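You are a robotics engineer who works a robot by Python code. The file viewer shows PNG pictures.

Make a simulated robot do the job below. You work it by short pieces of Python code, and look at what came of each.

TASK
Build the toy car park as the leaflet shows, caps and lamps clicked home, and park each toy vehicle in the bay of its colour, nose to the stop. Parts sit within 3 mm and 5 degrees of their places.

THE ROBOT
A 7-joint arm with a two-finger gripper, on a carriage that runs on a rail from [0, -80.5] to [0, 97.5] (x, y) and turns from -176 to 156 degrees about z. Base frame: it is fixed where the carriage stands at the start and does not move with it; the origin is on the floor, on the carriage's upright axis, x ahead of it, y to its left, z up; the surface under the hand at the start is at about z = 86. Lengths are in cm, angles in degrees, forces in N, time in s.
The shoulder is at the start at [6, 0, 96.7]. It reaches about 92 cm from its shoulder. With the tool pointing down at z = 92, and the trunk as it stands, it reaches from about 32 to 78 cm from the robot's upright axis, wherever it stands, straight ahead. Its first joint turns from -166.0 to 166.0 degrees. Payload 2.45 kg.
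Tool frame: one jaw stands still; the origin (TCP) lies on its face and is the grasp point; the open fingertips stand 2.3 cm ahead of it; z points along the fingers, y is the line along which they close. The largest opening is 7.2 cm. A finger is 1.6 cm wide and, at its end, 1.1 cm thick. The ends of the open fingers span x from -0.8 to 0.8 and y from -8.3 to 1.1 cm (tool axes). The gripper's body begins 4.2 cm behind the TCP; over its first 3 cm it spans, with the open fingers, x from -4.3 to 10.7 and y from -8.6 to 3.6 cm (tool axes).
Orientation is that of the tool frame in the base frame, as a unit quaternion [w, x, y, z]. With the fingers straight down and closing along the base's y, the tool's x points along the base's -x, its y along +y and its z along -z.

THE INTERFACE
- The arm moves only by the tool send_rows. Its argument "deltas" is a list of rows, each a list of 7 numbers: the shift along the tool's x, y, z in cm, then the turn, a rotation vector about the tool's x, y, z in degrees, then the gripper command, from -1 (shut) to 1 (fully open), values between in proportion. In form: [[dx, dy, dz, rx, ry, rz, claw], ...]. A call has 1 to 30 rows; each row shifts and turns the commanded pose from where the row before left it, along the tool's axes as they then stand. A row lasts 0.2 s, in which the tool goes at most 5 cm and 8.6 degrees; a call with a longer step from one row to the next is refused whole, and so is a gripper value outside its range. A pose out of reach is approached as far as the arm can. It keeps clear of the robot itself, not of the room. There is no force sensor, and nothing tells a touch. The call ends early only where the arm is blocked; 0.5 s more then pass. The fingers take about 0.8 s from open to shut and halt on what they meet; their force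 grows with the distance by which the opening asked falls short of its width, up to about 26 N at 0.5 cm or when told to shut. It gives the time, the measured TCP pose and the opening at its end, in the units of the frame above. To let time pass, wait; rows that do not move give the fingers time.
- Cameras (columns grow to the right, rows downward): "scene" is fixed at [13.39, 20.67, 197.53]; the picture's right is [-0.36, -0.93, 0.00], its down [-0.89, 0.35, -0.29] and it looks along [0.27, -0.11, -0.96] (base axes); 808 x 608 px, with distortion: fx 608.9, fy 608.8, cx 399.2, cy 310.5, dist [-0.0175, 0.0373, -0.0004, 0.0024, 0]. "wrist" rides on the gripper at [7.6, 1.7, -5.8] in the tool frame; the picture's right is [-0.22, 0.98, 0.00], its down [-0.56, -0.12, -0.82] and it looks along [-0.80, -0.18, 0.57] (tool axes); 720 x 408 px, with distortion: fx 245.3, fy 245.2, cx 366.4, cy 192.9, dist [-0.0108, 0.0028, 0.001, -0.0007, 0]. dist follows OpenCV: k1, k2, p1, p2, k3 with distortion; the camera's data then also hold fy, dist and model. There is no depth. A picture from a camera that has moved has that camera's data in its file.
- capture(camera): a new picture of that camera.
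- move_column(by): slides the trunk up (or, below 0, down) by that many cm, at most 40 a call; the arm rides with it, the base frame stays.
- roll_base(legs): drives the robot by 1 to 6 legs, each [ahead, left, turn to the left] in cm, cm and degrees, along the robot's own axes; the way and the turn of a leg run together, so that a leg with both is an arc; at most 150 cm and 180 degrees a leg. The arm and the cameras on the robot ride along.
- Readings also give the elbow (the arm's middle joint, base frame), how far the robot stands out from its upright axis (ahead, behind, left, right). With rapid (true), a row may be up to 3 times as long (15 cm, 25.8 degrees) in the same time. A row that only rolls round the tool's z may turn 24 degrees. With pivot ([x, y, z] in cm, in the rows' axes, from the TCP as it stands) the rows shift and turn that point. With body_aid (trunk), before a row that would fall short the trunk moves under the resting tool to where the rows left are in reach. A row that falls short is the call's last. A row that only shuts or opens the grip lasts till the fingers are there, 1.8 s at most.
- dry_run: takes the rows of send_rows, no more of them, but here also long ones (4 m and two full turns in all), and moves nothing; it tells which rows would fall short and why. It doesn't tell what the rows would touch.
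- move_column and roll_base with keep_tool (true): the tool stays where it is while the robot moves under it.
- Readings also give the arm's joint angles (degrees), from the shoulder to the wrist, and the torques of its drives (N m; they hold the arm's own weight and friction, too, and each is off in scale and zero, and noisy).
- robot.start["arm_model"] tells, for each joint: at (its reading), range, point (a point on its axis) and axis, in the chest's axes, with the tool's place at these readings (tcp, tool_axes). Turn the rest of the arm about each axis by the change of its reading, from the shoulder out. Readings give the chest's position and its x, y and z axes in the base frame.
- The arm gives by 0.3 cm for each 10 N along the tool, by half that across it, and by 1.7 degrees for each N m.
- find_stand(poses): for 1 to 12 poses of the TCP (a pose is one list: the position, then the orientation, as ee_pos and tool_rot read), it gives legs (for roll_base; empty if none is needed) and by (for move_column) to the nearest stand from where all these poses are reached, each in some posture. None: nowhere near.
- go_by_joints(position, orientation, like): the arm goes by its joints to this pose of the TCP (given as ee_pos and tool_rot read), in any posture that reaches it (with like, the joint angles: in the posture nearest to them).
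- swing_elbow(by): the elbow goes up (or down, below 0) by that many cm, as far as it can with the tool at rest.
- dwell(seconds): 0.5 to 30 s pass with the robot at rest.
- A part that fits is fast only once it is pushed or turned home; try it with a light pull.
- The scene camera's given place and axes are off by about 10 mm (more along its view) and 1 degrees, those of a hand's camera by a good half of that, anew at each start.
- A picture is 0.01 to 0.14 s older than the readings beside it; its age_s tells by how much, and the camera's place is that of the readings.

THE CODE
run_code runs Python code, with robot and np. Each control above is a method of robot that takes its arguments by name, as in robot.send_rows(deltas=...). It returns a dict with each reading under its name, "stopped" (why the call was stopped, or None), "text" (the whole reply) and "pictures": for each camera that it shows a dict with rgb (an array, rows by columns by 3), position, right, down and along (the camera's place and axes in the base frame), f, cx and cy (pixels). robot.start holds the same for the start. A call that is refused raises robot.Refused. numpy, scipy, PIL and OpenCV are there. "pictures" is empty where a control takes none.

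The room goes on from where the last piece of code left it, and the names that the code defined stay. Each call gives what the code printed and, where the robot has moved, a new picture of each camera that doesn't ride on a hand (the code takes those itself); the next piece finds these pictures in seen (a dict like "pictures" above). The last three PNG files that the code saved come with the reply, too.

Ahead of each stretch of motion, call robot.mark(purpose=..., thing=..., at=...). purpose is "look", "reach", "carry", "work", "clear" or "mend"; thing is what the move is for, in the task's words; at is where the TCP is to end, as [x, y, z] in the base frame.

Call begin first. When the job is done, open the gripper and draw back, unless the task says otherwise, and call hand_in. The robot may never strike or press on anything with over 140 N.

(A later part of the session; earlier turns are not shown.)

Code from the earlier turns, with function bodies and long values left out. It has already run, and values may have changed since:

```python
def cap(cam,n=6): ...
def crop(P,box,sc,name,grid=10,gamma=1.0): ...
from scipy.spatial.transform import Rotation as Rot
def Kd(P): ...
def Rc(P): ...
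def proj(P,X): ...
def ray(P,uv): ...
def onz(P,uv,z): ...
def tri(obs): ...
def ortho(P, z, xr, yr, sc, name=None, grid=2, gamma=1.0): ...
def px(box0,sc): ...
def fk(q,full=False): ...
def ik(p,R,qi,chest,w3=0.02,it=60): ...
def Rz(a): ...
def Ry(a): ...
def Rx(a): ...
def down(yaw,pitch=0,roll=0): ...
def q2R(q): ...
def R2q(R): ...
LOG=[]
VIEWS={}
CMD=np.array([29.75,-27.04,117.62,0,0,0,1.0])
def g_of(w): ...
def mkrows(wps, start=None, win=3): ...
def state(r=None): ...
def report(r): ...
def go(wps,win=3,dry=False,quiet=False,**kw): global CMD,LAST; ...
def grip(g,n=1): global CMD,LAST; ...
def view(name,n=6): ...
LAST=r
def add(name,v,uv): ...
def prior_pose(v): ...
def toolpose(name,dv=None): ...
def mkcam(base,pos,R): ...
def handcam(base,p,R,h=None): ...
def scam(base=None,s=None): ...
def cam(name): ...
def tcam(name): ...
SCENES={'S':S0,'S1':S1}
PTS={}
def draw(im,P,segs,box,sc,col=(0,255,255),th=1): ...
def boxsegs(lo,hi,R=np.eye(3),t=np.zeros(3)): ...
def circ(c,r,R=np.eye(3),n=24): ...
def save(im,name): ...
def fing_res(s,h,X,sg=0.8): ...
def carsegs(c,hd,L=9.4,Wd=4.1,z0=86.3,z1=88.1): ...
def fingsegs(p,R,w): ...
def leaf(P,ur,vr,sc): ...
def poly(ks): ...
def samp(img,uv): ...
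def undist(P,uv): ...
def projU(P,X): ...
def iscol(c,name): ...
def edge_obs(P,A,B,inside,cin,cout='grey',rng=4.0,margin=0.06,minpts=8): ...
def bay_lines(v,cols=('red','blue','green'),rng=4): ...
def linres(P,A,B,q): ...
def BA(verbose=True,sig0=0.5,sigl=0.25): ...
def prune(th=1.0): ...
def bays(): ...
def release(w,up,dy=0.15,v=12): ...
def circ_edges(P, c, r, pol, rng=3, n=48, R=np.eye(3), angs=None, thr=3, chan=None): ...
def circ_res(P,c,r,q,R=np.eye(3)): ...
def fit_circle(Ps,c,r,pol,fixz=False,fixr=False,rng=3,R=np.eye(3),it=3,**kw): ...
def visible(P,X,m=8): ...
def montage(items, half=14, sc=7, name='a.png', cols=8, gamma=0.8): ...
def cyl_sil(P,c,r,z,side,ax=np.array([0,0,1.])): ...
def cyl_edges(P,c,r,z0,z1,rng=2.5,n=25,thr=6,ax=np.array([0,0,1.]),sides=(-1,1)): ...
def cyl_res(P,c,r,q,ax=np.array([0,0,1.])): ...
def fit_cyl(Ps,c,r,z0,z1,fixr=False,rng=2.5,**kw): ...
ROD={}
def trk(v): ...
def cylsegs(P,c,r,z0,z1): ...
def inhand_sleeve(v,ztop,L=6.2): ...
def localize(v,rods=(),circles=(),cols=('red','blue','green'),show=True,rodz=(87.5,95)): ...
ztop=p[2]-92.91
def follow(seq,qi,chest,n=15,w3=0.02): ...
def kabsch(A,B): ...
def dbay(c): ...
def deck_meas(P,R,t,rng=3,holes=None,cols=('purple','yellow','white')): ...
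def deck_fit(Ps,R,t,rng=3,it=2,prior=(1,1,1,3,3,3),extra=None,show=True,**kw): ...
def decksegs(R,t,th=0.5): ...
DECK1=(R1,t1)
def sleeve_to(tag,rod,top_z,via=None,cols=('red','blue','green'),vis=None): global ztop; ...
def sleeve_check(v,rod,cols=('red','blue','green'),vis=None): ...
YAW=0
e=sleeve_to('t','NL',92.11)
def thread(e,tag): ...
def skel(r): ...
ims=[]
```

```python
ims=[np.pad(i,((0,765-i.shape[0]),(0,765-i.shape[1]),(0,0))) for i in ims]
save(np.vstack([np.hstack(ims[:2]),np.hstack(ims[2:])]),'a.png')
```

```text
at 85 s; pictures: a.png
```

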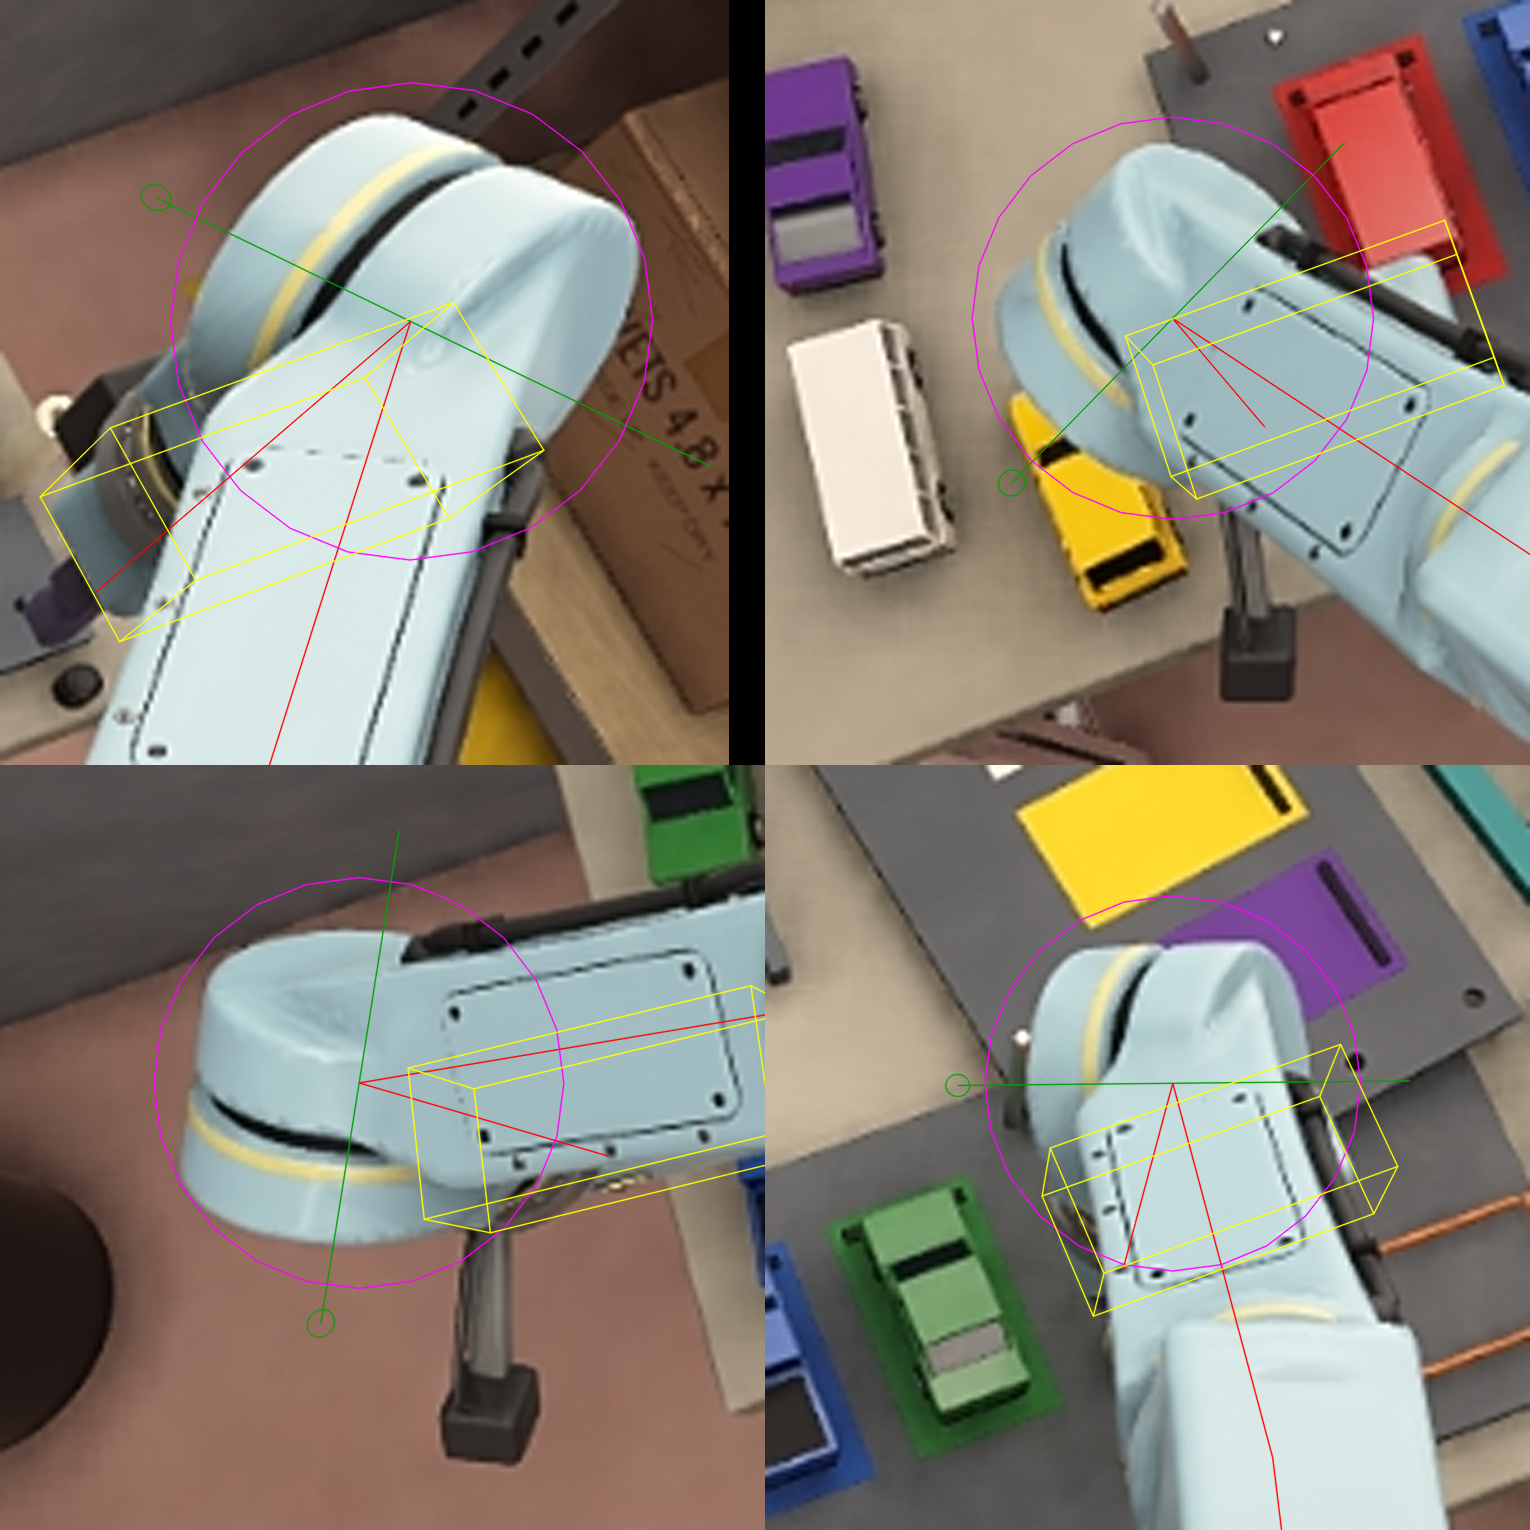

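```python
def ik3(p,R,qi,chest,q3,it=40):
    q=np.array(qi,float); q[2]=q3; p=np.array(p)-chest; ii=[0,1,3,4,5,6]
    for k in range(it):
        pp,RR,pts,axs=fk(q,True); e=np.r_[p-pp,20*Rot.from_matrix(R@RR.T).as_rotvec()]
        if np.linalg.norm(e)<1e-3: break
        J=np.array([np.r_[np.cross(axs[i],pp-pts[i]),20*axs[i]] for i in ii]).T
        dq=J.T@np.linalg.solve(J@J.T+0.1*np.eye(6),e); m=np.abs(dq).max()
        if m>0.4: dq*=0.4/m
        q[ii]+=np.degrees(dq)
    q[[4,5,6]]=(q[[4,5,6]]+180)%360-180
    return q,np.linalg.norm(e)
KEY=[[49.8,-21.6,88,95,0,66],[49.8,-21.6,90.8,98,0,83],[51,-13,90.4,100,0,83],[49,-16,101,100,0,90],[45,-5,101,140,0,90],[44.56,0.5,98,180,0,90],[44.56,0.5,93.9,180,0,88],[44.56,-6,93,180,0,84]]
for by in(-45,-35,-25,-12,0,10):
  for br in(-1,1):
    ch=np.array([0,by,96.8]); out=[]
    for kp in KEY:
        best=None
        for q5 in(-90,0,90,180):
            az=np.degrees(np.arctan2(-17-by,30)); q,e=ik3(kp[:3],down(*kp[3:]),[-az,40,0,130,q5,br*90,0],ch,0)
            if e<0.01 and np.sign(q[5])==br: best=q;break
        out.append(best)
    print('by',by,'br',br,[None if q is None else q[[0,3,4,5,6]].round(0).astype(int).tolist() for q in out])
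```

```text
by -45 br -1 [[-39, 136, 55, -71, -75], [-39, 139, 61, -99, -60], [-47, 127, 64, -90, -70], [-46, 134, 64, -90, -74], [-44, 131, 17, -84, -64], [-35, 113, -31, -89, -41], [-35, 113, -31, -90, -45], [-29, 120, -38, -90, -47]]
by -45 br 1 [[-39, 136, -164, 71, 66], [-39, 139, -179, 99, 59], [-47, 127, -169, 90, 58], [-46, 134, -170, 90, 53], [-44, 131, 149, 84, 68], [-35, 113, 96, 89, 86], [-35, 113, 96, 90, 83], [-29, 120, 89, 90, 80]]
by -35 br -1 [[-24, 146, 41, -79, -67], [-23, 148, 50, -110, -52], [-35, 139, 56, -100, -59], [-32, 146, 52, -97, -65], [-30, 142, 8, -93, -58], [-24, 123, -37, -98, -41], [-24, 123, -37, -98, -46], [-16, 127, -47, -97, -48]]
by -35 br 1 [[-24, 146, 176, 79, 68], [-23, 148, 159, 110, 56], [-35, 139, 174, 100, 59], [-32, 145, 173, 97, 57], [-31, 142, 132, 93, 66], [-24, 123, 83, 98, 79], [-24, 123, 83, 98, 75], [-16, 127, 75, 97, 74]]
by -25 br -1 [[-4, 150, 23, -84, -66], [-2, 152, 33, -117, -52], [-18, 147, 44, -110, -53], [-13, 152, 35, -102, -59], [-13, 148, -7, -101, -54], [-11, 129, -46, -105, -40], [-11, 128, -47, -104, -46], [-1, 130, -59, -101, -47]]
by -25 br 1 [[-4, 150, 155, 84, 66], [-2, 152, 135, 117, 50], [-18, 147, 152, 110, 55], [-13, 152, 151, 102, 58], [-13, 148, 111, 101, 64], [-11, 129, 67, 105, 73], [-11, 128, 68, 104, 69], [-1, 130, 59, 101, 70]]
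by -12 br -1 [[22, 146, -4, -80, -68], [25, 147, 2, -108, -59], [9, 149, 18, -113, -56], [16, 152, 6, -102, -56], [14, 148, -32, -104, -50], [8, 129, -61, -113, -37], [8, 129, -64, -109, -44], [17, 126, -74, -107, -43]]
by -12 br 1 [[22, 146, 131, 79, 67], [25, 147, 113, 108, 52], [9, 149, 125, 113, 50], [16, 152, 122, 102, 61], [14, 148, 83, 104, 65], [8, 129, 45, 113, 69], [8, 129, 46, 109, 66], [17, 126, 38, 107, 69]]
by 0 br -1 [[40, 135, -28, -71, -64], [43, 135, -22, -97, -58], [31, 142, -9, -102, -60], [37, 142, -18, -98, -51], [35, 139, -50, -108, -41], [25, 123, -71, -122, -29], [25, 122, -75, -116, -37], [32, 116, -83, -117, -33]]
by 0 br 1 [[40, 135, 112, 71, 77], [43, 135, 99, 97, 64], [31, 142, 108, 102, 56], [37, 142, 102, 98, 69], [35, 139, 61, 108, 70], [25, 123, 25, 122, 67], [25, 122, 27, 116, 66], [32, 116, 19, 117, 68]]
by 10 br -1 [[50, 122, -46, -67, -54], [53, 121, -36, -91, -50], [44, 131, -26, -95, -56], [49, 130, -32, -96, -43], [47, 127, -59, -113, -31], [36, 112, -73, -133, -18], [36, 112, -79, -126, -27], [41, 104, -83, -129, -22]]
by 10 br 1 [[50, 122, 98, 67, 89], [53, 121, 90, 91, 76], [44, 131, 97, 95, 67], [49, 130, 90, 96, 79], [47, 127, 47, 113, 75], [36, 112, 8, 133, 63], [36, 112, 11, 126, 64], [41, 104, 3, 129, 65]]
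at 85 s; pictures: none, as the robot has not moved
```

```python
s=PTS['sl3']
robot.mark(purpose='reach',thing='sleeve',at=[s[0],s[1]+1.12,92.4])
def roll(dy):
    global LAST
    y0=LAST['chest position'][1]
    r=robot.roll_base(legs=[[0,dy,0]]); LAST=r; print(r['text'].replace('\n',' | '))
    CMD[1]+=r['chest position'][1]-y0; report(r); return r
roll(-30)
r=go([([38,-8,100],20),([s[0],s[1]+3,100],22),([s[0]+0.08,s[1]+1.15,96.3],10)])
V=view('u0'); P=cam('u0'); c,_,i=fit_circle([P],[*s[:2],93.0],0.44,-1,fixz=True); p,R=toolpose('u0'); print(c,i,R.T@(c-p),trk('u0'))
c2,_,i=fit_circle([cam(v) for v in('u0','t0','S3','w0','w1')],c,0.44,-1,fixr=True); print(c2,i)
box=(0,0,720,320); im=crop(V,box,2.5,None,20,gamma=0.8); draw(im,P,cylsegs(P,c2,1.0,c2[2]-6.2,c2[2]),box,2.5); save(im,'a.png')
```

```text
t: 86.5 | ee_pos: [35.48, -0.42, 99.37] | tool_rot: [0.0, 0.0, 1.0, 0.001] | gripper_width: 3.03 | joint angles: [15.1, 5.3, 43.6, 129.3, -19.3, 54.6, 17.3] | joint torques: [-1.18, -7.75, 0.53, -7.08, -0.22, -0.01, 0.06] | elbow: [12.92, -14.16, 136.63] | trunk travel left (down, up): [-45.1, 13.9] | robot x, y, heading: [0.1, -14.83, -0.1] | stands out: [41.4, 22.8, 133.3, 86.7] | chest position: [-0.0, -14.8, 96.62] | chest axes: [[1.0, -0.0008, -0.0001], [0.0008, 1.0, 0.0005], [0.0001, -0.0005, 1.0]]
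t 86.5 pos [35.48 -0.42 99.37] err [-0.14 -0.08 -0.06] roterr [0.11 0.   0.  ] w 3.03 stopped None 
  q [15.1, 5.3, 43.6, 129.3, -19.3, 54.6, 17.3] tau [-1.18, -7.75, 0.53, -7.08, -0.22, -0.01, 0.06]
t 90.5 pos [ 42.26 -43.1   96.05] err [-0.18  0.09 -0.25] roterr [ 0.   -0.11  0.  ] w 3.03 stopped None 
  q [51.3, 23.3, 17.3, 108.9, -24.1, 57.3, -44.8] tau [-1.16, -16.07, 0.76, -7.2, -0.21, -0.04, 0.06]
[ 42.41 -44.36  93.  ] [(48, 0.08)] [-0.18 -1.25  3.1 ] (array([-0.21,  0.07, -0.19]), array([ 0.1 , -0.16, -0.07]))
[ 42.44 -44.39  92.96] [(48, 0.19), (22, 1.28), (48, 0.25), (48, 0.34), (48, 0.42)]
at 90 s; pictures: scene, a.png
```

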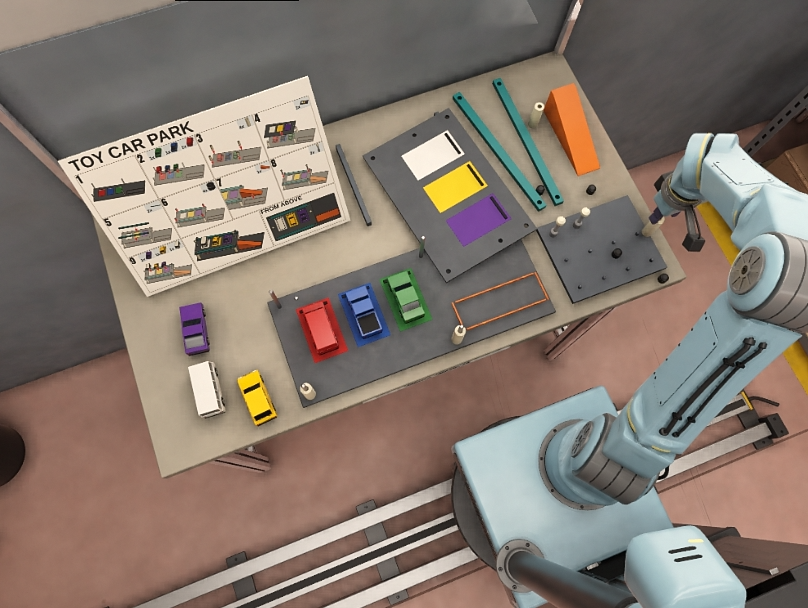

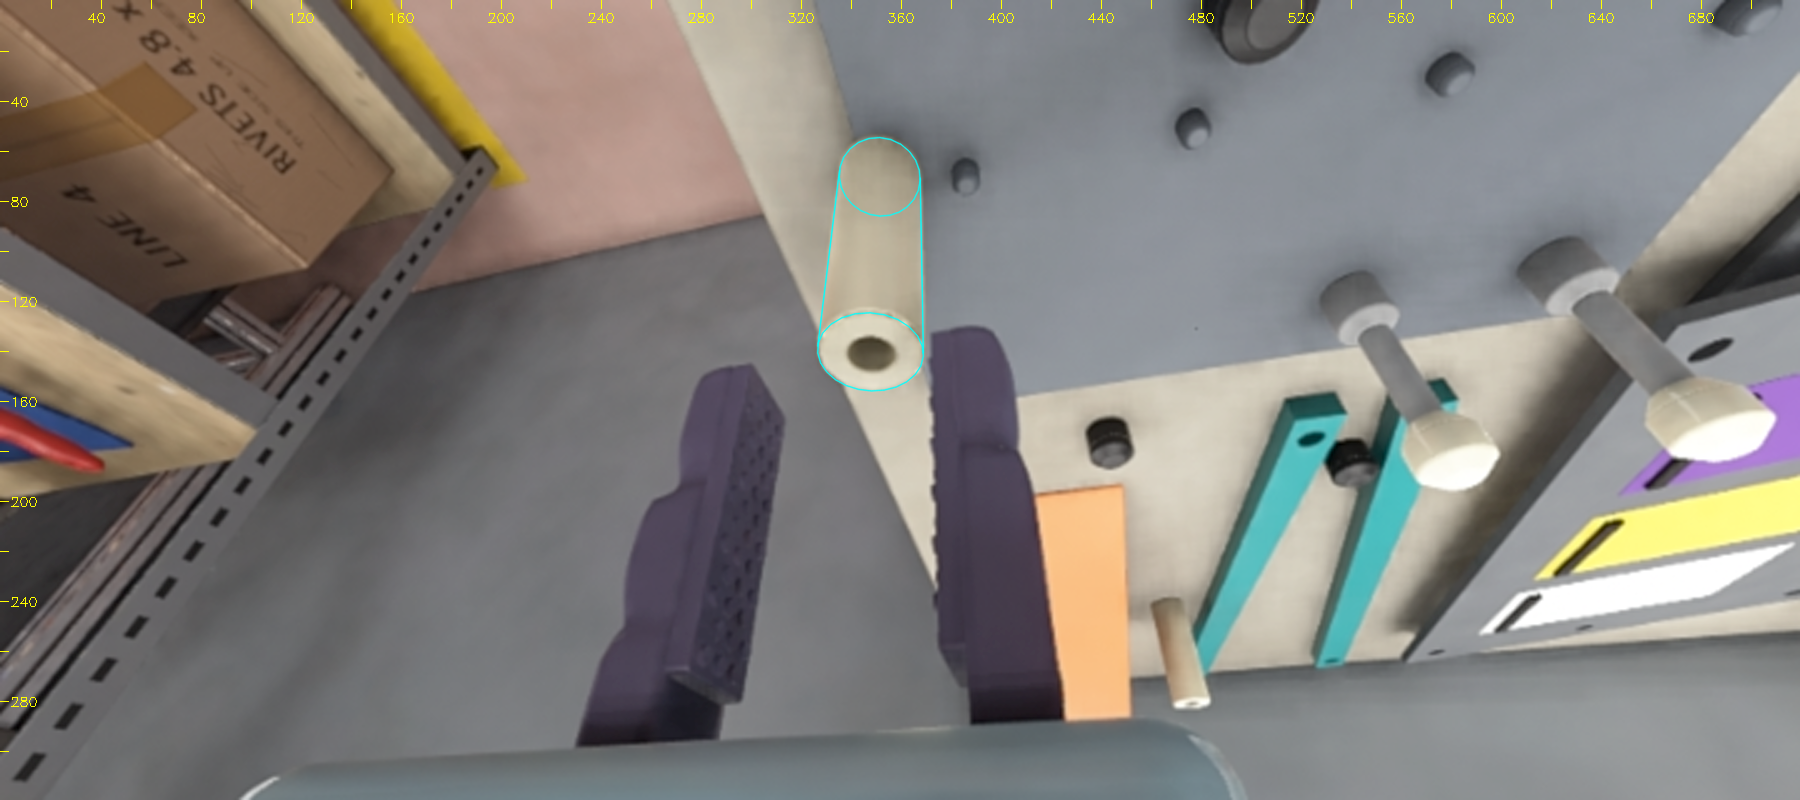

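```python
CMD[:3]+=[-0.18,0.05,-0.16]
r=go([([42.45,-43.26,92.3],7)]); r=grip(-1)
e=sleeve_to('u','FL',92.93)
```

```text
t 91.8 pos [ 42.43 -43.32  92.34] err [-0.02 -0.06  0.04] roterr [0. 0. 0.] w 3.03 stopped None 
  q [50.2, 26.8, 16.2, 111.0, -23.7, 50.8, -41.4] tau [-0.24, -17.5, 0.86, -6.46, -0.12, -0.21, 0.0]
t 92.5 pos [ 42.47 -43.35  92.35] err [ 0.02 -0.09  0.05] roterr [ 0.    0.   -0.11] w 1.75 stopped None 
  q [50.2, 26.9, 16.2, 110.9, -23.7, 50.9, -41.5] tau [-0.48, -17.41, 0.69, -6.49, -0.14, -0.11, 0.01]
top [ 0.23 -0.94 -0.67] 0.495 [(48, 0.17)] bottom [ 0.35 -0.95  5.53] [(30, 0.09)] side [ 0.48 -0.9 ] [(47, -0.0, 0.09)]
t 98.0 pos [ 54.04  29.47 101.87] err [ 0.13 -0.02  0.24] roterr [ 0.    0.   -0.11] w 1.75 stopped None 
  q [-31.9, 49.9, 27.4, 50.9, -51.4, 99.8, 22.4] tau [-0.67, -25.5, 2.44, -7.47, -0.13, -0.06, 0.04]
u3 lines 6 rods [42] circ [] dv [-0.08  0.02 -0.01 -0.    0.03 -0.06] sd [0.03 0.02 0.04 0.08 0.1  0.04] track [ 0.1  -0.02  0.2 ] [ 0.06 -0.01 -0.24] rms 0.39
top [-0.02 -0.76 -0.67] 0.626 [(24, 0.31)] bottom [-0.02 -0.76  5.53] [(0, None)] side [-0.02 -0.74] [(7, -0.05, 0.22)]
bottom at [54.04 28.71 96.3 ] top [ 54.04  28.7  102.5 ] rod [53.51 28.52] err [0.52 0.19]
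at 98 s; pictures: scene, a.png
```

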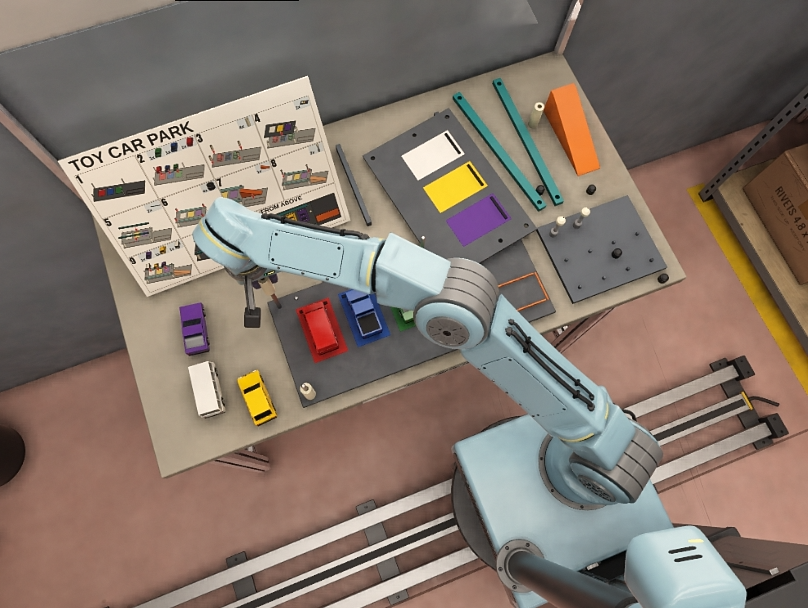

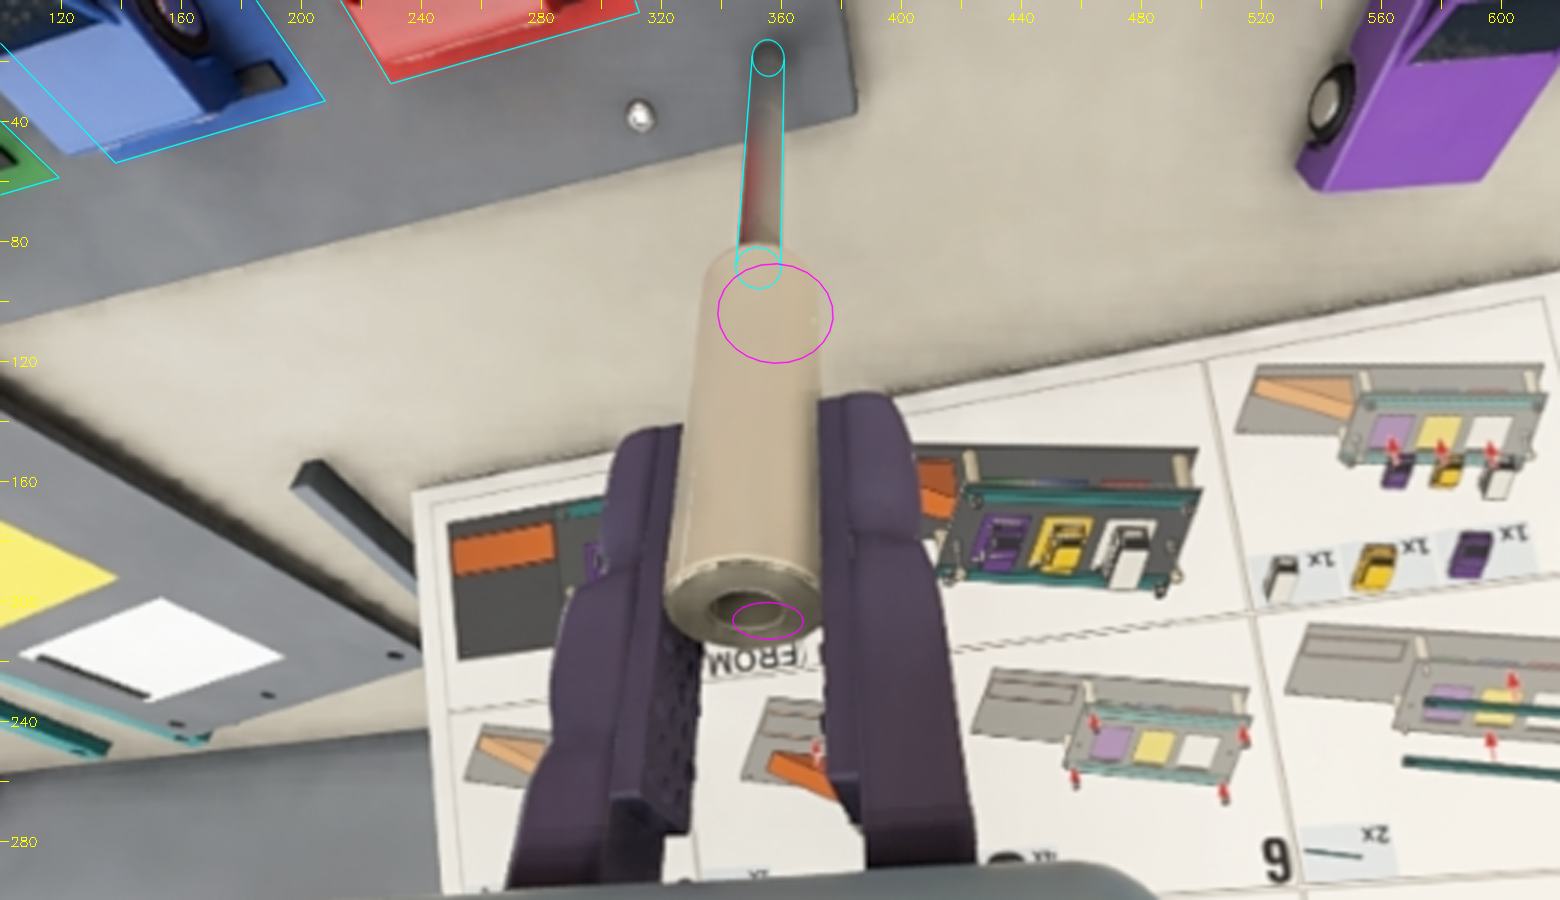

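```python
ims=[crop(VIEWS[v],(315,170,390,230),7,None,0,gamma=0.7) for v in('s3','t3','u2','u3')]+[crop(VIEWS['t0'],(315,110,390,170),7,None,0),crop(VIEWS['u0'],(315,110,390,170),7,None,0)]
save(np.vstack([np.hstack(ims[:3]),np.hstack(ims[3:])]),'a.png')
T=tcam('u3')
for z in(-0.6,-0.67,-0.75):
    print(z,fit_circle([T],[0.25,-0.94,z],1.0,-1,fixz=True,rng=3,angs=np.linspace(120,280,30)), fit_circle([T],[0.25,-0.94,z],0.5,-1,fixz=True,rng=2))
print(fit_circle([T],[0.35,-0.95,5.53],1.0,-1,fixz=True,fixr=True,rng=3,angs=np.linspace(-70,85,30),thr=1))
print(fit_cyl([T],[0.35,-0.95],1.0,2.8,5.2,fixr=True,thr=2))
```

```text
-0.6 (array([ 0.12, -0.97, -0.6 ]), np.float64(0.9306845227970524), [(20, 0.14)]) (array([ 0.2 , -0.98, -0.6 ]), np.float64(0.4262318834613062), [(48, 0.27)])
-0.67 (array([ 0.38, -0.97, -0.67]), np.float64(1.0494110590091272), [(22, 0.27)]) (array([ 0.31, -0.95, -0.67]), np.float64(0.4201450498887878), [(48, 0.27)])
-0.75 (array([ 0.71, -0.97, -0.75]), np.float64(1.2303387875191105), [(18, 0.37)]) (array([ 0.3 , -0.95, -0.75]), np.float64(0.5057034233035476), [(30, 0.18)])
(array([ 0.4 , -0.93,  5.53]), np.float64(0.9999757426163018), [(23, 0.14)])
(array([ 0.24, -0.97]), np.float64(0.9999997945267332), [(46, -0.03, 0.14)])
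at 98 s; pictures: a.png
```

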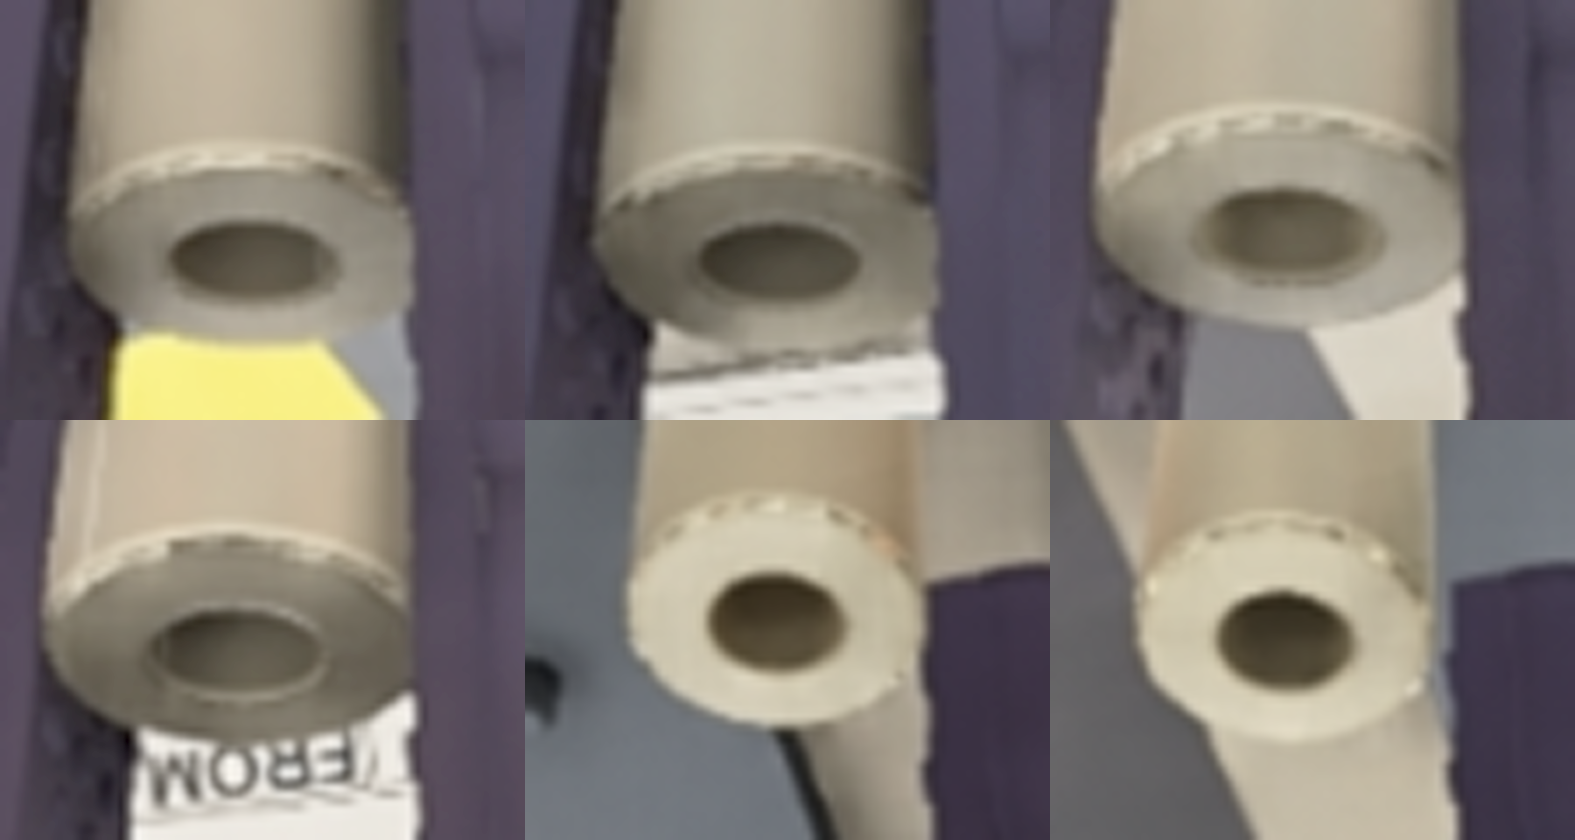

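```python
def inhand_sleeve(v,ztop,L=6.2,x0=None):
    T=tcam(v); best=None
    for x in ([-0.3,0,0.3] if x0 is None else [x0]):
        c,r,i=fit_circle([T],[x,-0.95,ztop],0.46,-1,fixz=True,fixr=True,rng=3)
        sc=i[0][0]/(0.3+(i[0][1] or 9))
        if best is None or sc>best[0]: best=(sc,c,i)
    _,c,i=best; best=None
    for pol in(1,-1):
        cb,rb,ib=fit_circle([T],[c[0],c[1],ztop+L],1.0,pol,fixz=True,fixr=True,rng=3.5,angs=np.linspace(-65,85,30),thr=1.5)
        sc=ib[0][0]/(0.3+(ib[0][1] or 9))
        if best is None or sc>best[0]: best=(sc,cb,ib)
    _,cb,ib=best
    print('top',c,i,'bottom',cb,ib); return c,cb
ztop=-0.62; ct,cb=inhand_sleeve('u3',ztop); p,R=toolpose('u3'); e=(p+R@cb)[:2]-ROD['FL']; print(e)
CMD[2]+=0.15
def thread(e,tag):
    x,y,z=CMD[0]-e[0],CMD[1]-e[1],CMD[2]; c0,b0=inhand_sleeve(tag+'3',ztop)
    r=go([([x,y,z-0.2],1.0,40,0.3),([x,y,z-1.7],2.5)])
    ok=(r['ee_pos'][2]-CMD[2]<0.25) and not r['stopped']
    V=view(tag+'4',3); ct,cb=inhand_sleeve(tag+'4',ztop)
    if not ok or abs(ct[0]-c0[0])>0.25: print('CHECK'); crop(V,(100,0,620,300),2.5,'a.png',20,gamma=0.8); return False
    r=go([([x,y,92.91+ztop+0.8],7),([x,y,92.91+ztop+0.0],3)])
    V=view(tag+'5',3); crop(V,(100,0,620,300),2.5,'a.png',20,gamma=0.8)
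    if r['ee_pos'][2]-CMD[2]>0.3: print('CHECK'); return False
    robot.mark(purpose='clear',thing='sleeve',at=[x,y,99.5])
    go(release(3.1,7.2),win=2); return True
if np.linalg.norm(e)<0.2: thread(e,'u')
```

```text
top [ 0.22 -0.99 -0.62] [(48, 0.62)] bottom [ 0.37 -0.94  5.58] [(22, 0.1)]
[0.13 0.01]
top [ 0.22 -0.99 -0.62] [(48, 0.62)] bottom [ 0.37 -0.94  5.58] [(22, 0.1)]
t 99.6 pos [ 53.8   29.44 101.05] err [ 0.02 -0.04  0.97] roterr [ 0.34 -0.34 -0.11] w 1.75 stopped None 
  q [-30.8, 50.2, 30.0, 52.6, -52.8, 98.0, 24.7] tau [0.62, -14.53, 0.45, -1.69, -0.15, 0.19, -0.02]
top [ 0.21 -0.99 -0.62] [(48, 0.62)] bottom [ 0.37 -0.94  5.58] [(23, 0.17)]
CHECK
at 100 s; pictures: scene, a.png
```

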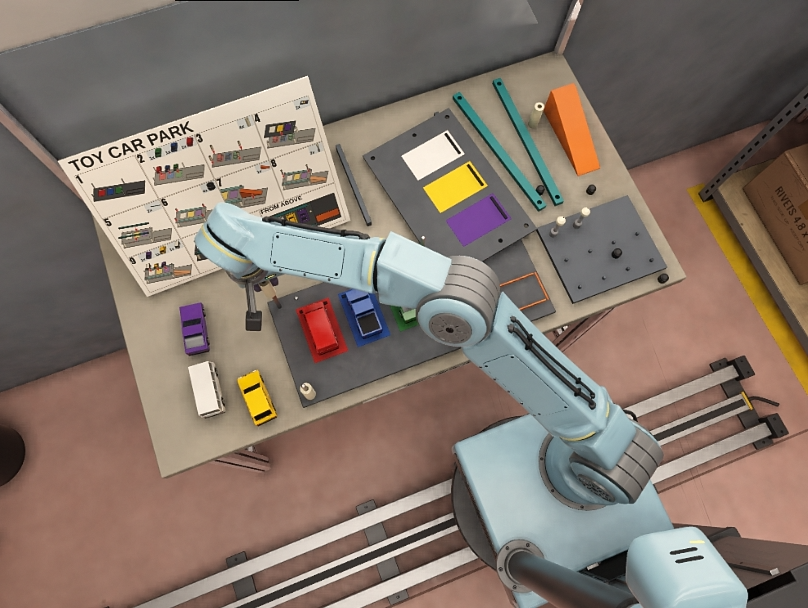

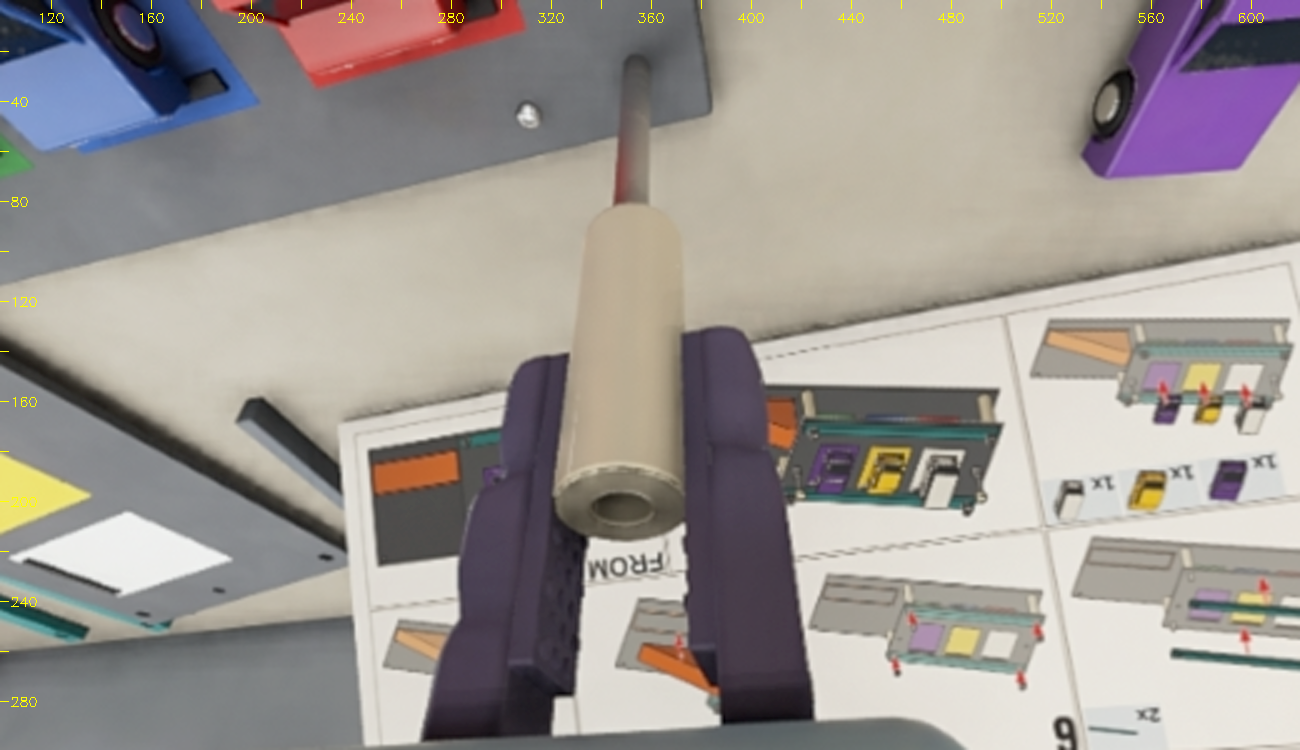

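```python
V=view('u4',8); p,R=localize('u4',rods=['FL'],rodz=(87.5,93)); ct,cb=inhand_sleeve('u4',ztop); print(p,p+R@cb,p+R@ct,ROD['FL'])
c,r,i=fit_cyl([cam(v) for v in ['S','w1','w2','b3','b5','r0','r3','r5']],ROD['FL'],0.39,92,95); print(c,r,i)
box=(320,0,390,120); ims=[]
for v in('u3','u4'):
    im=crop(VIEWS[v],box,10,None,10,gamma=0.8); P=cam(v); draw(im,P,cylsegs(P,ROD['FL'],0.39,86.72,95.6),box,10); draw(im,tcam(v),circ(cb,1.0)+circ(cb,0.44),box,10,(255,0,255)); ims.append(im)
save(np.hstack(ims),'a.png')
```

```text
u4 lines 6 rods [46] circ [] dv [-0.07  0.08 -0.02 -0.08  0.04  0.01] sd [0.03 0.02 0.04 0.09 0.1  0.04] track [-0.01  0.06  1.  ] [ 0.29 -0.31 -0.22] rms 0.5
top [ 0.22 -0.99 -0.62] [(48, 0.6)] bottom [ 0.37 -0.94  5.58] [(23, 0.15)]
[ 53.77  29.54 101.08] [53.43 28.63 95.5 ] [ 53.55  28.55 101.7 ] [53.51 28.52]
[53.52 28.53] 0.3938422496213602 [(47, 0.07, 0.1), (48, 0.04, 0.05), (47, -0.02, 0.08), (48, -0.05, 0.07), (47, -0.04, 0.07), (48, -0.13, 0.15), (43, -0.05, 0.13), (47, 0.02, 0.17)]
at 100 s; pictures: a.png
```

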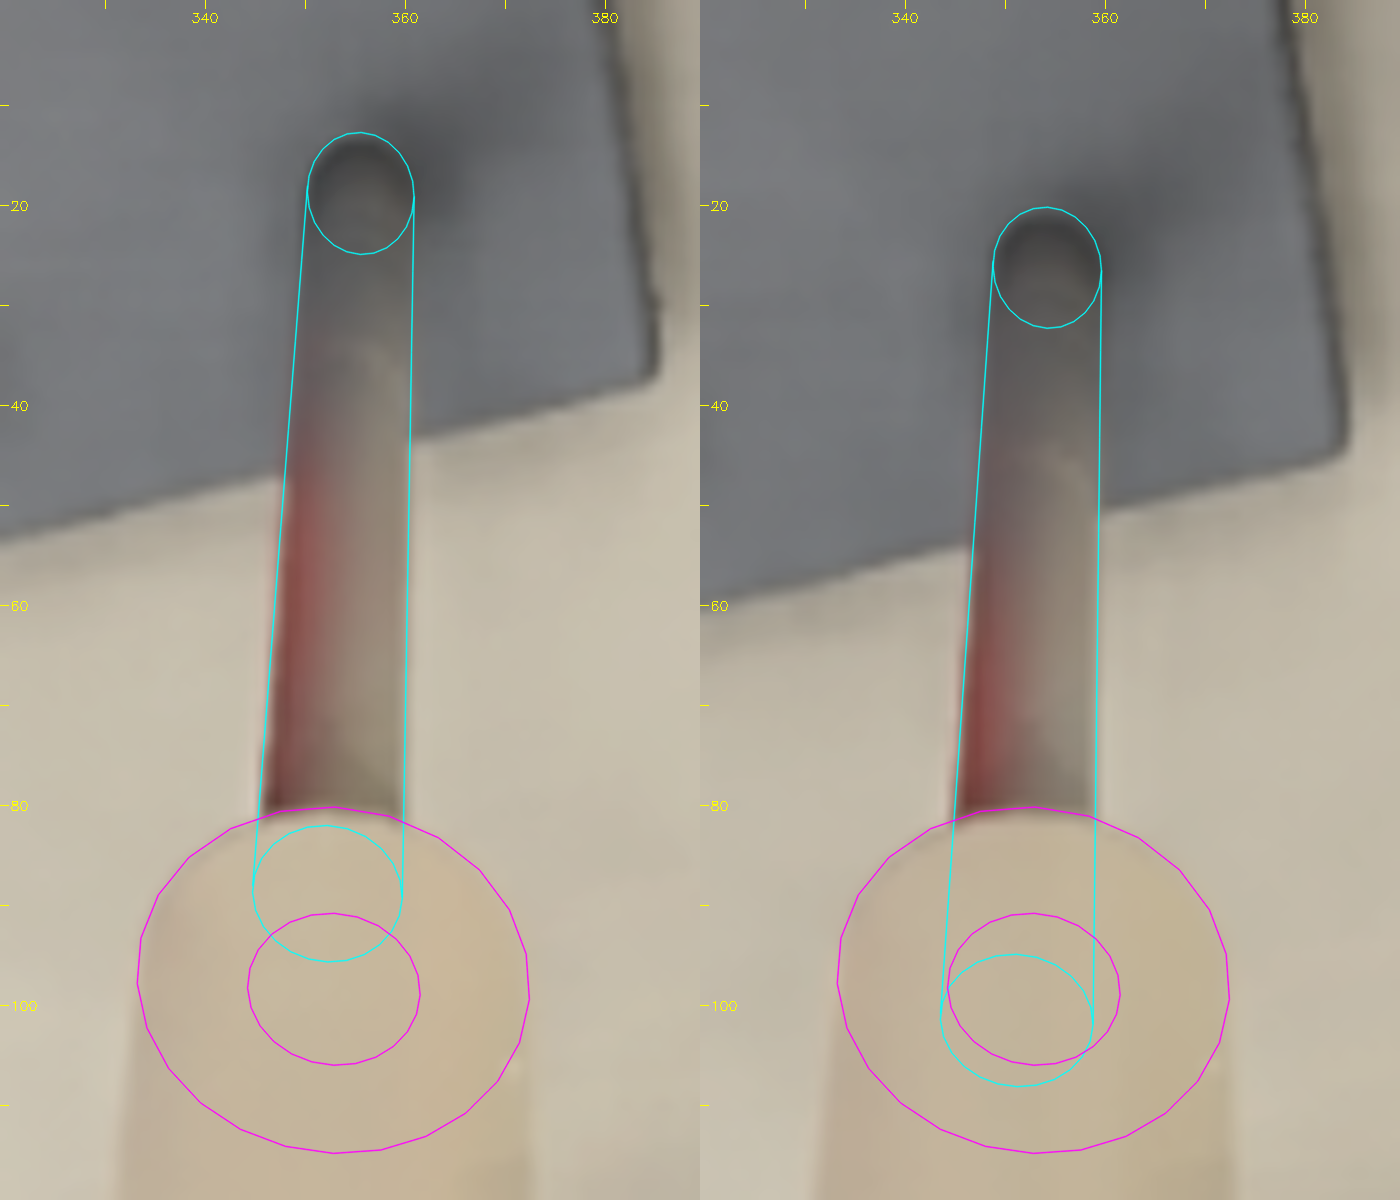

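```python
robot.mark(purpose='mend',thing='sleeve',at=[CMD[0]+0.06,CMD[1]-0.08,101.1])
r=go([([CMD[0]+0.06,CMD[1]-0.08,101.05],2)])
V=view('u4b',8); p,R=localize('u4b',rods=['FL'],rodz=(87.5,93)); ct,cb=inhand_sleeve('u4b',ztop); print(p,p+R@cb,ROD['FL'])
```

```text
t 101.1 pos [ 53.8   29.27 101.21] err [-0.04 -0.13  0.16] roterr [ 0.11  0.   -0.34] w 1.75 stopped None 
  q [-30.8, 50.1, 29.7, 52.4, -52.7, 98.6, 24.0] tau [-1.09, -25.46, 2.37, -8.04, -0.22, 0.07, -0.02]
u4b lines 6 rods [47] circ [] dv [ 0.02  0.08 -0.03  0.02 -0.02  0.02] sd [0.03 0.02 0.03 0.08 0.09 0.04] track [ 0.09 -0.03  0.11] [ 0.11 -0.05 -0.23] rms 0.43
top [ 0.21 -1.   -0.62] [(48, 0.59)] bottom [ 0.36 -0.94  5.58] [(23, 0.07)]
[ 53.93  29.36 101.16] [53.58 28.44 95.57] [53.51 28.52]
at 101 s; pictures: scene
```

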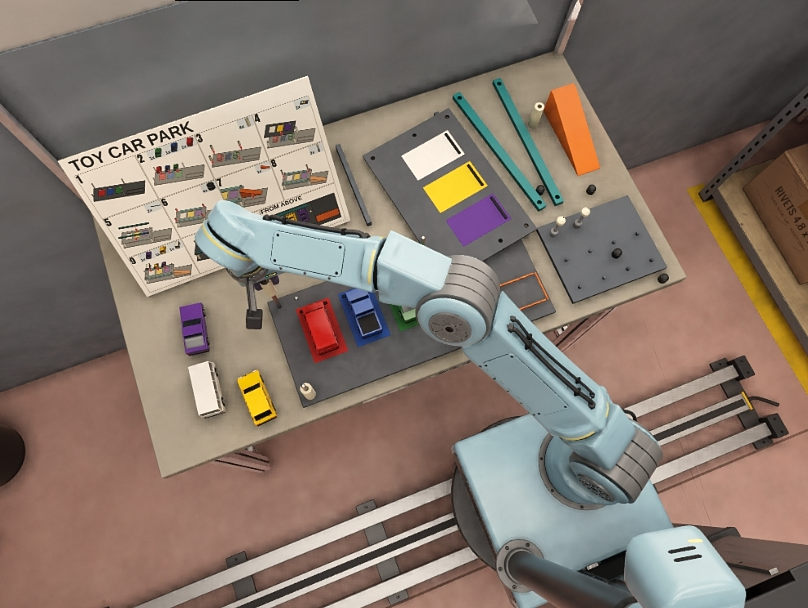

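```python
r=go([([CMD[0]-0.06,CMD[1]+0.07,101.0],1,40,0.3),([CMD[0]-0.06,CMD[1]+0.07,100.3],1.5)])
V=view('u4c',8); p,R=localize('u4c',rods=['FL'],rodz=(87.5,93)); ct,cb=inhand_sleeve('u4c',ztop); print(p,p+R@cb,ROD['FL'])
```

```text
t 102.4 pos [ 54.    29.39 100.36] err [ 0.22 -0.08  0.06] roterr [ 0.   -0.11 -0.23] w 1.75 stopped None 
  q [-30.6, 50.2, 29.8, 53.7, -52.3, 96.8, 25.2] tau [-1.72, -24.46, 3.16, -6.89, 0.28, 0.28, 0.08]
u4c lines 6 rods [45] circ [] dv [-0.05  0.03  0.04 -0.06  0.02 -0.05] sd [0.03 0.01 0.04 0.08 0.1  0.04] track [ 0.15 -0.06  0.09] [-0.01 -0.17 -0.24] rms 0.42
top [ 0.21 -0.99 -0.62] [(48, 0.6)] bottom [ 0.36 -0.94  5.58] [(23, 0.08)]
[ 53.93  29.4  100.39] [53.59 28.46 94.8 ] [53.51 28.52]
at 102 s; pictures: scene
```

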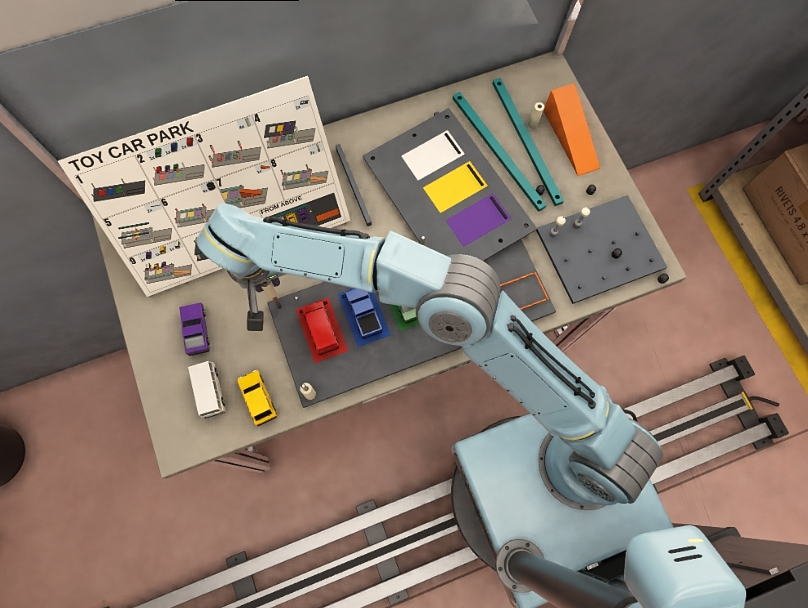

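```python
x,y=CMD[0]+0.08,CMD[1]-0.06
robot.mark(purpose='carry',thing='sleeve',at=[x,y,92.3])
r=go([([x,y,93.1],6),([x,y,92.27],3)])
V=view('u5',3); crop(V,(100,0,620,300),2.5,'a.png',20,gamma=0.8)
if r['ee_pos'][2]-CMD[2]<0.3:
    robot.mark(purpose='clear',thing='sleeve',at=[x,y,99.5])
    go(release(3.0,7.2),win=2)
    s=PTS['sl4']; robot.mark(purpose='reach',thing='sleeve',at=[s[0],s[1]+1.15,91.5])
    wp=[([56,20,101],22),([s[0]-3,s[1]+6,99,0,0,0,g_of(2.6)],22),([s[0],s[1]+1.15,97.2],12),([s[0],s[1]+1.15,95.3],8)]
    go(wp,dry=True)
```

```text
t 104.8 pos [54.02 29.39 92.36] err [ 0.16 -0.02  0.09] roterr [ 0.    0.   -0.11] w 1.75 stopped None 
  q [-29.1, 53.7, 30.0, 62.0, -49.2, 83.2, 33.2] tau [-0.79, -25.92, 3.25, -7.1, -0.05, -0.04, 0.04]
t 107.2 pos [53.96 29.51 99.58] err [ 0.1  -0.05  0.11] roterr [ 0.    0.   -0.11] w 2.96 stopped None 
  q [-31.2, 50.4, 28.1, 54.2, -50.4, 95.4, 25.3] tau [-0.64, -24.78, 2.58, -7.42, -0.06, -0.08, 0.04]
20 rows every row is in reach
at 107 s; pictures: scene, a.png
```

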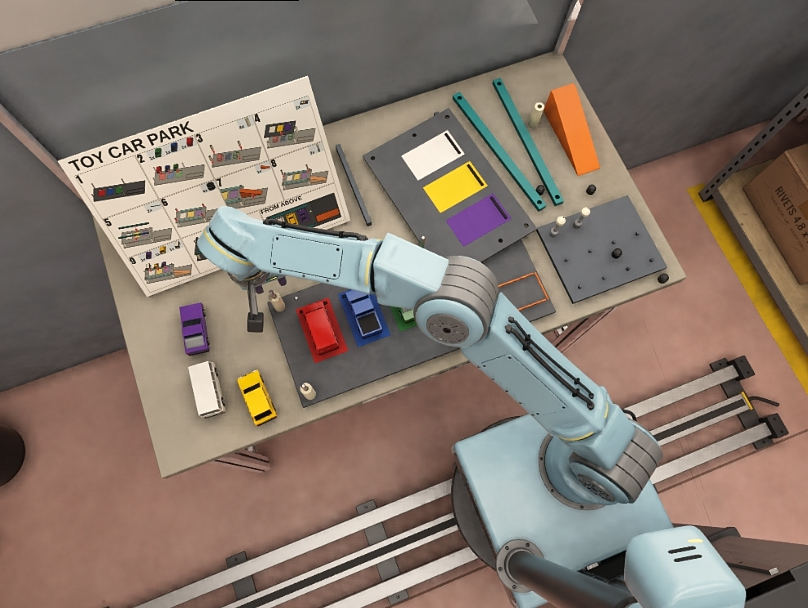

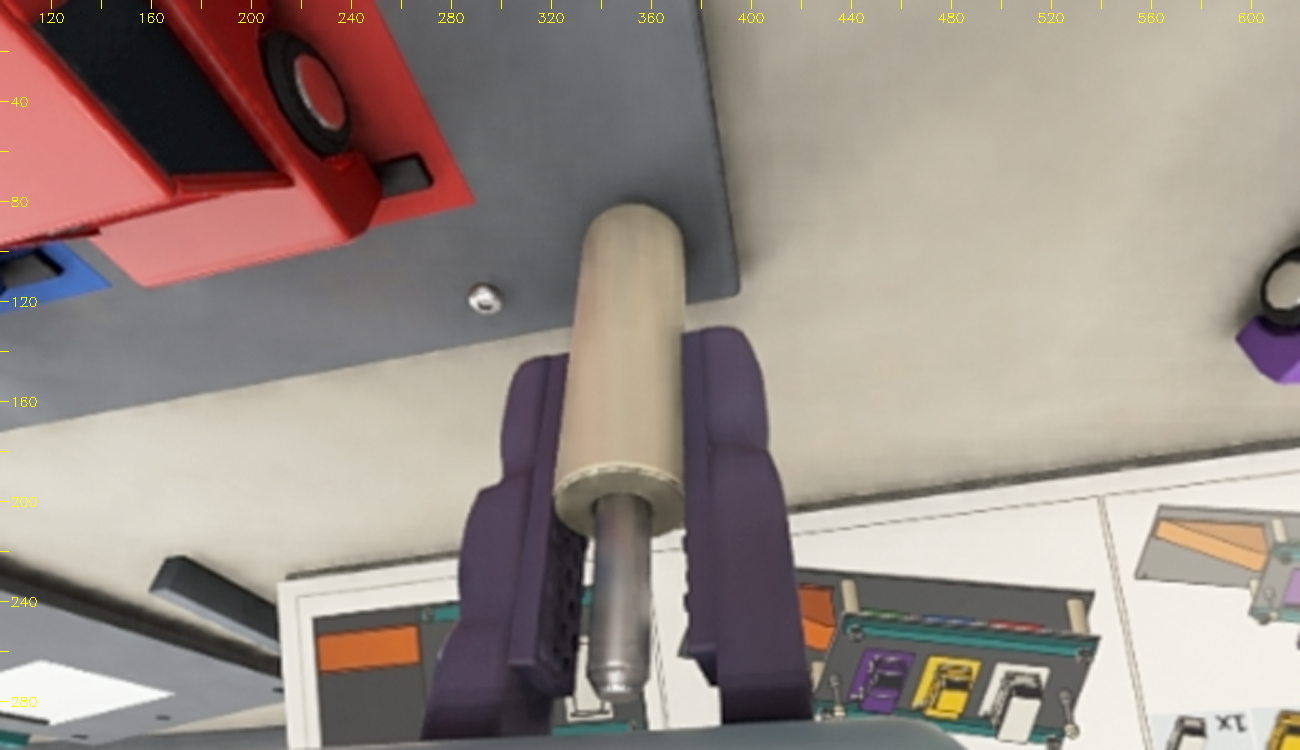

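```python
CMD[:3]+=[0.1,-0.04,0.05]
r=go(wp)
V=view('v0'); P=cam('v0'); c,_,i=fit_circle([P],[*s[:2],92.11],0.44,-1,fixz=True); p,R=toolpose('v0'); print(c,i,R.T@(c-p),trk('v0'))
box=(0,0,720,320); im=crop(V,box,2.5,None,20,gamma=0.8); draw(im,P,cylsegs(P,c,1.0,c[2]-6.2,c[2])+decksegs(*DECK1),box,2.5); save(im,'a.png')
```

```text
t 111.6 pos [ 73.35 -32.86  95.09] err [-0.12  0.01 -0.21] roterr [-0.11  0.    0.  ] w 2.6 stopped None 
  q [21.5, 61.2, 22.9, 37.3, -51.3, 100.9, -39.1] tau [-0.3, -27.91, 1.61, -7.8, -0.15, -0.21, 0.04]
[ 73.41 -34.1   92.11] [(48, 0.1)] [-0.03 -1.19  3.07] (array([-0.1 , -0.03, -0.12]), array([-0.09, -0.07,  0.  ]))
at 112 s; pictures: scene, a.png
```

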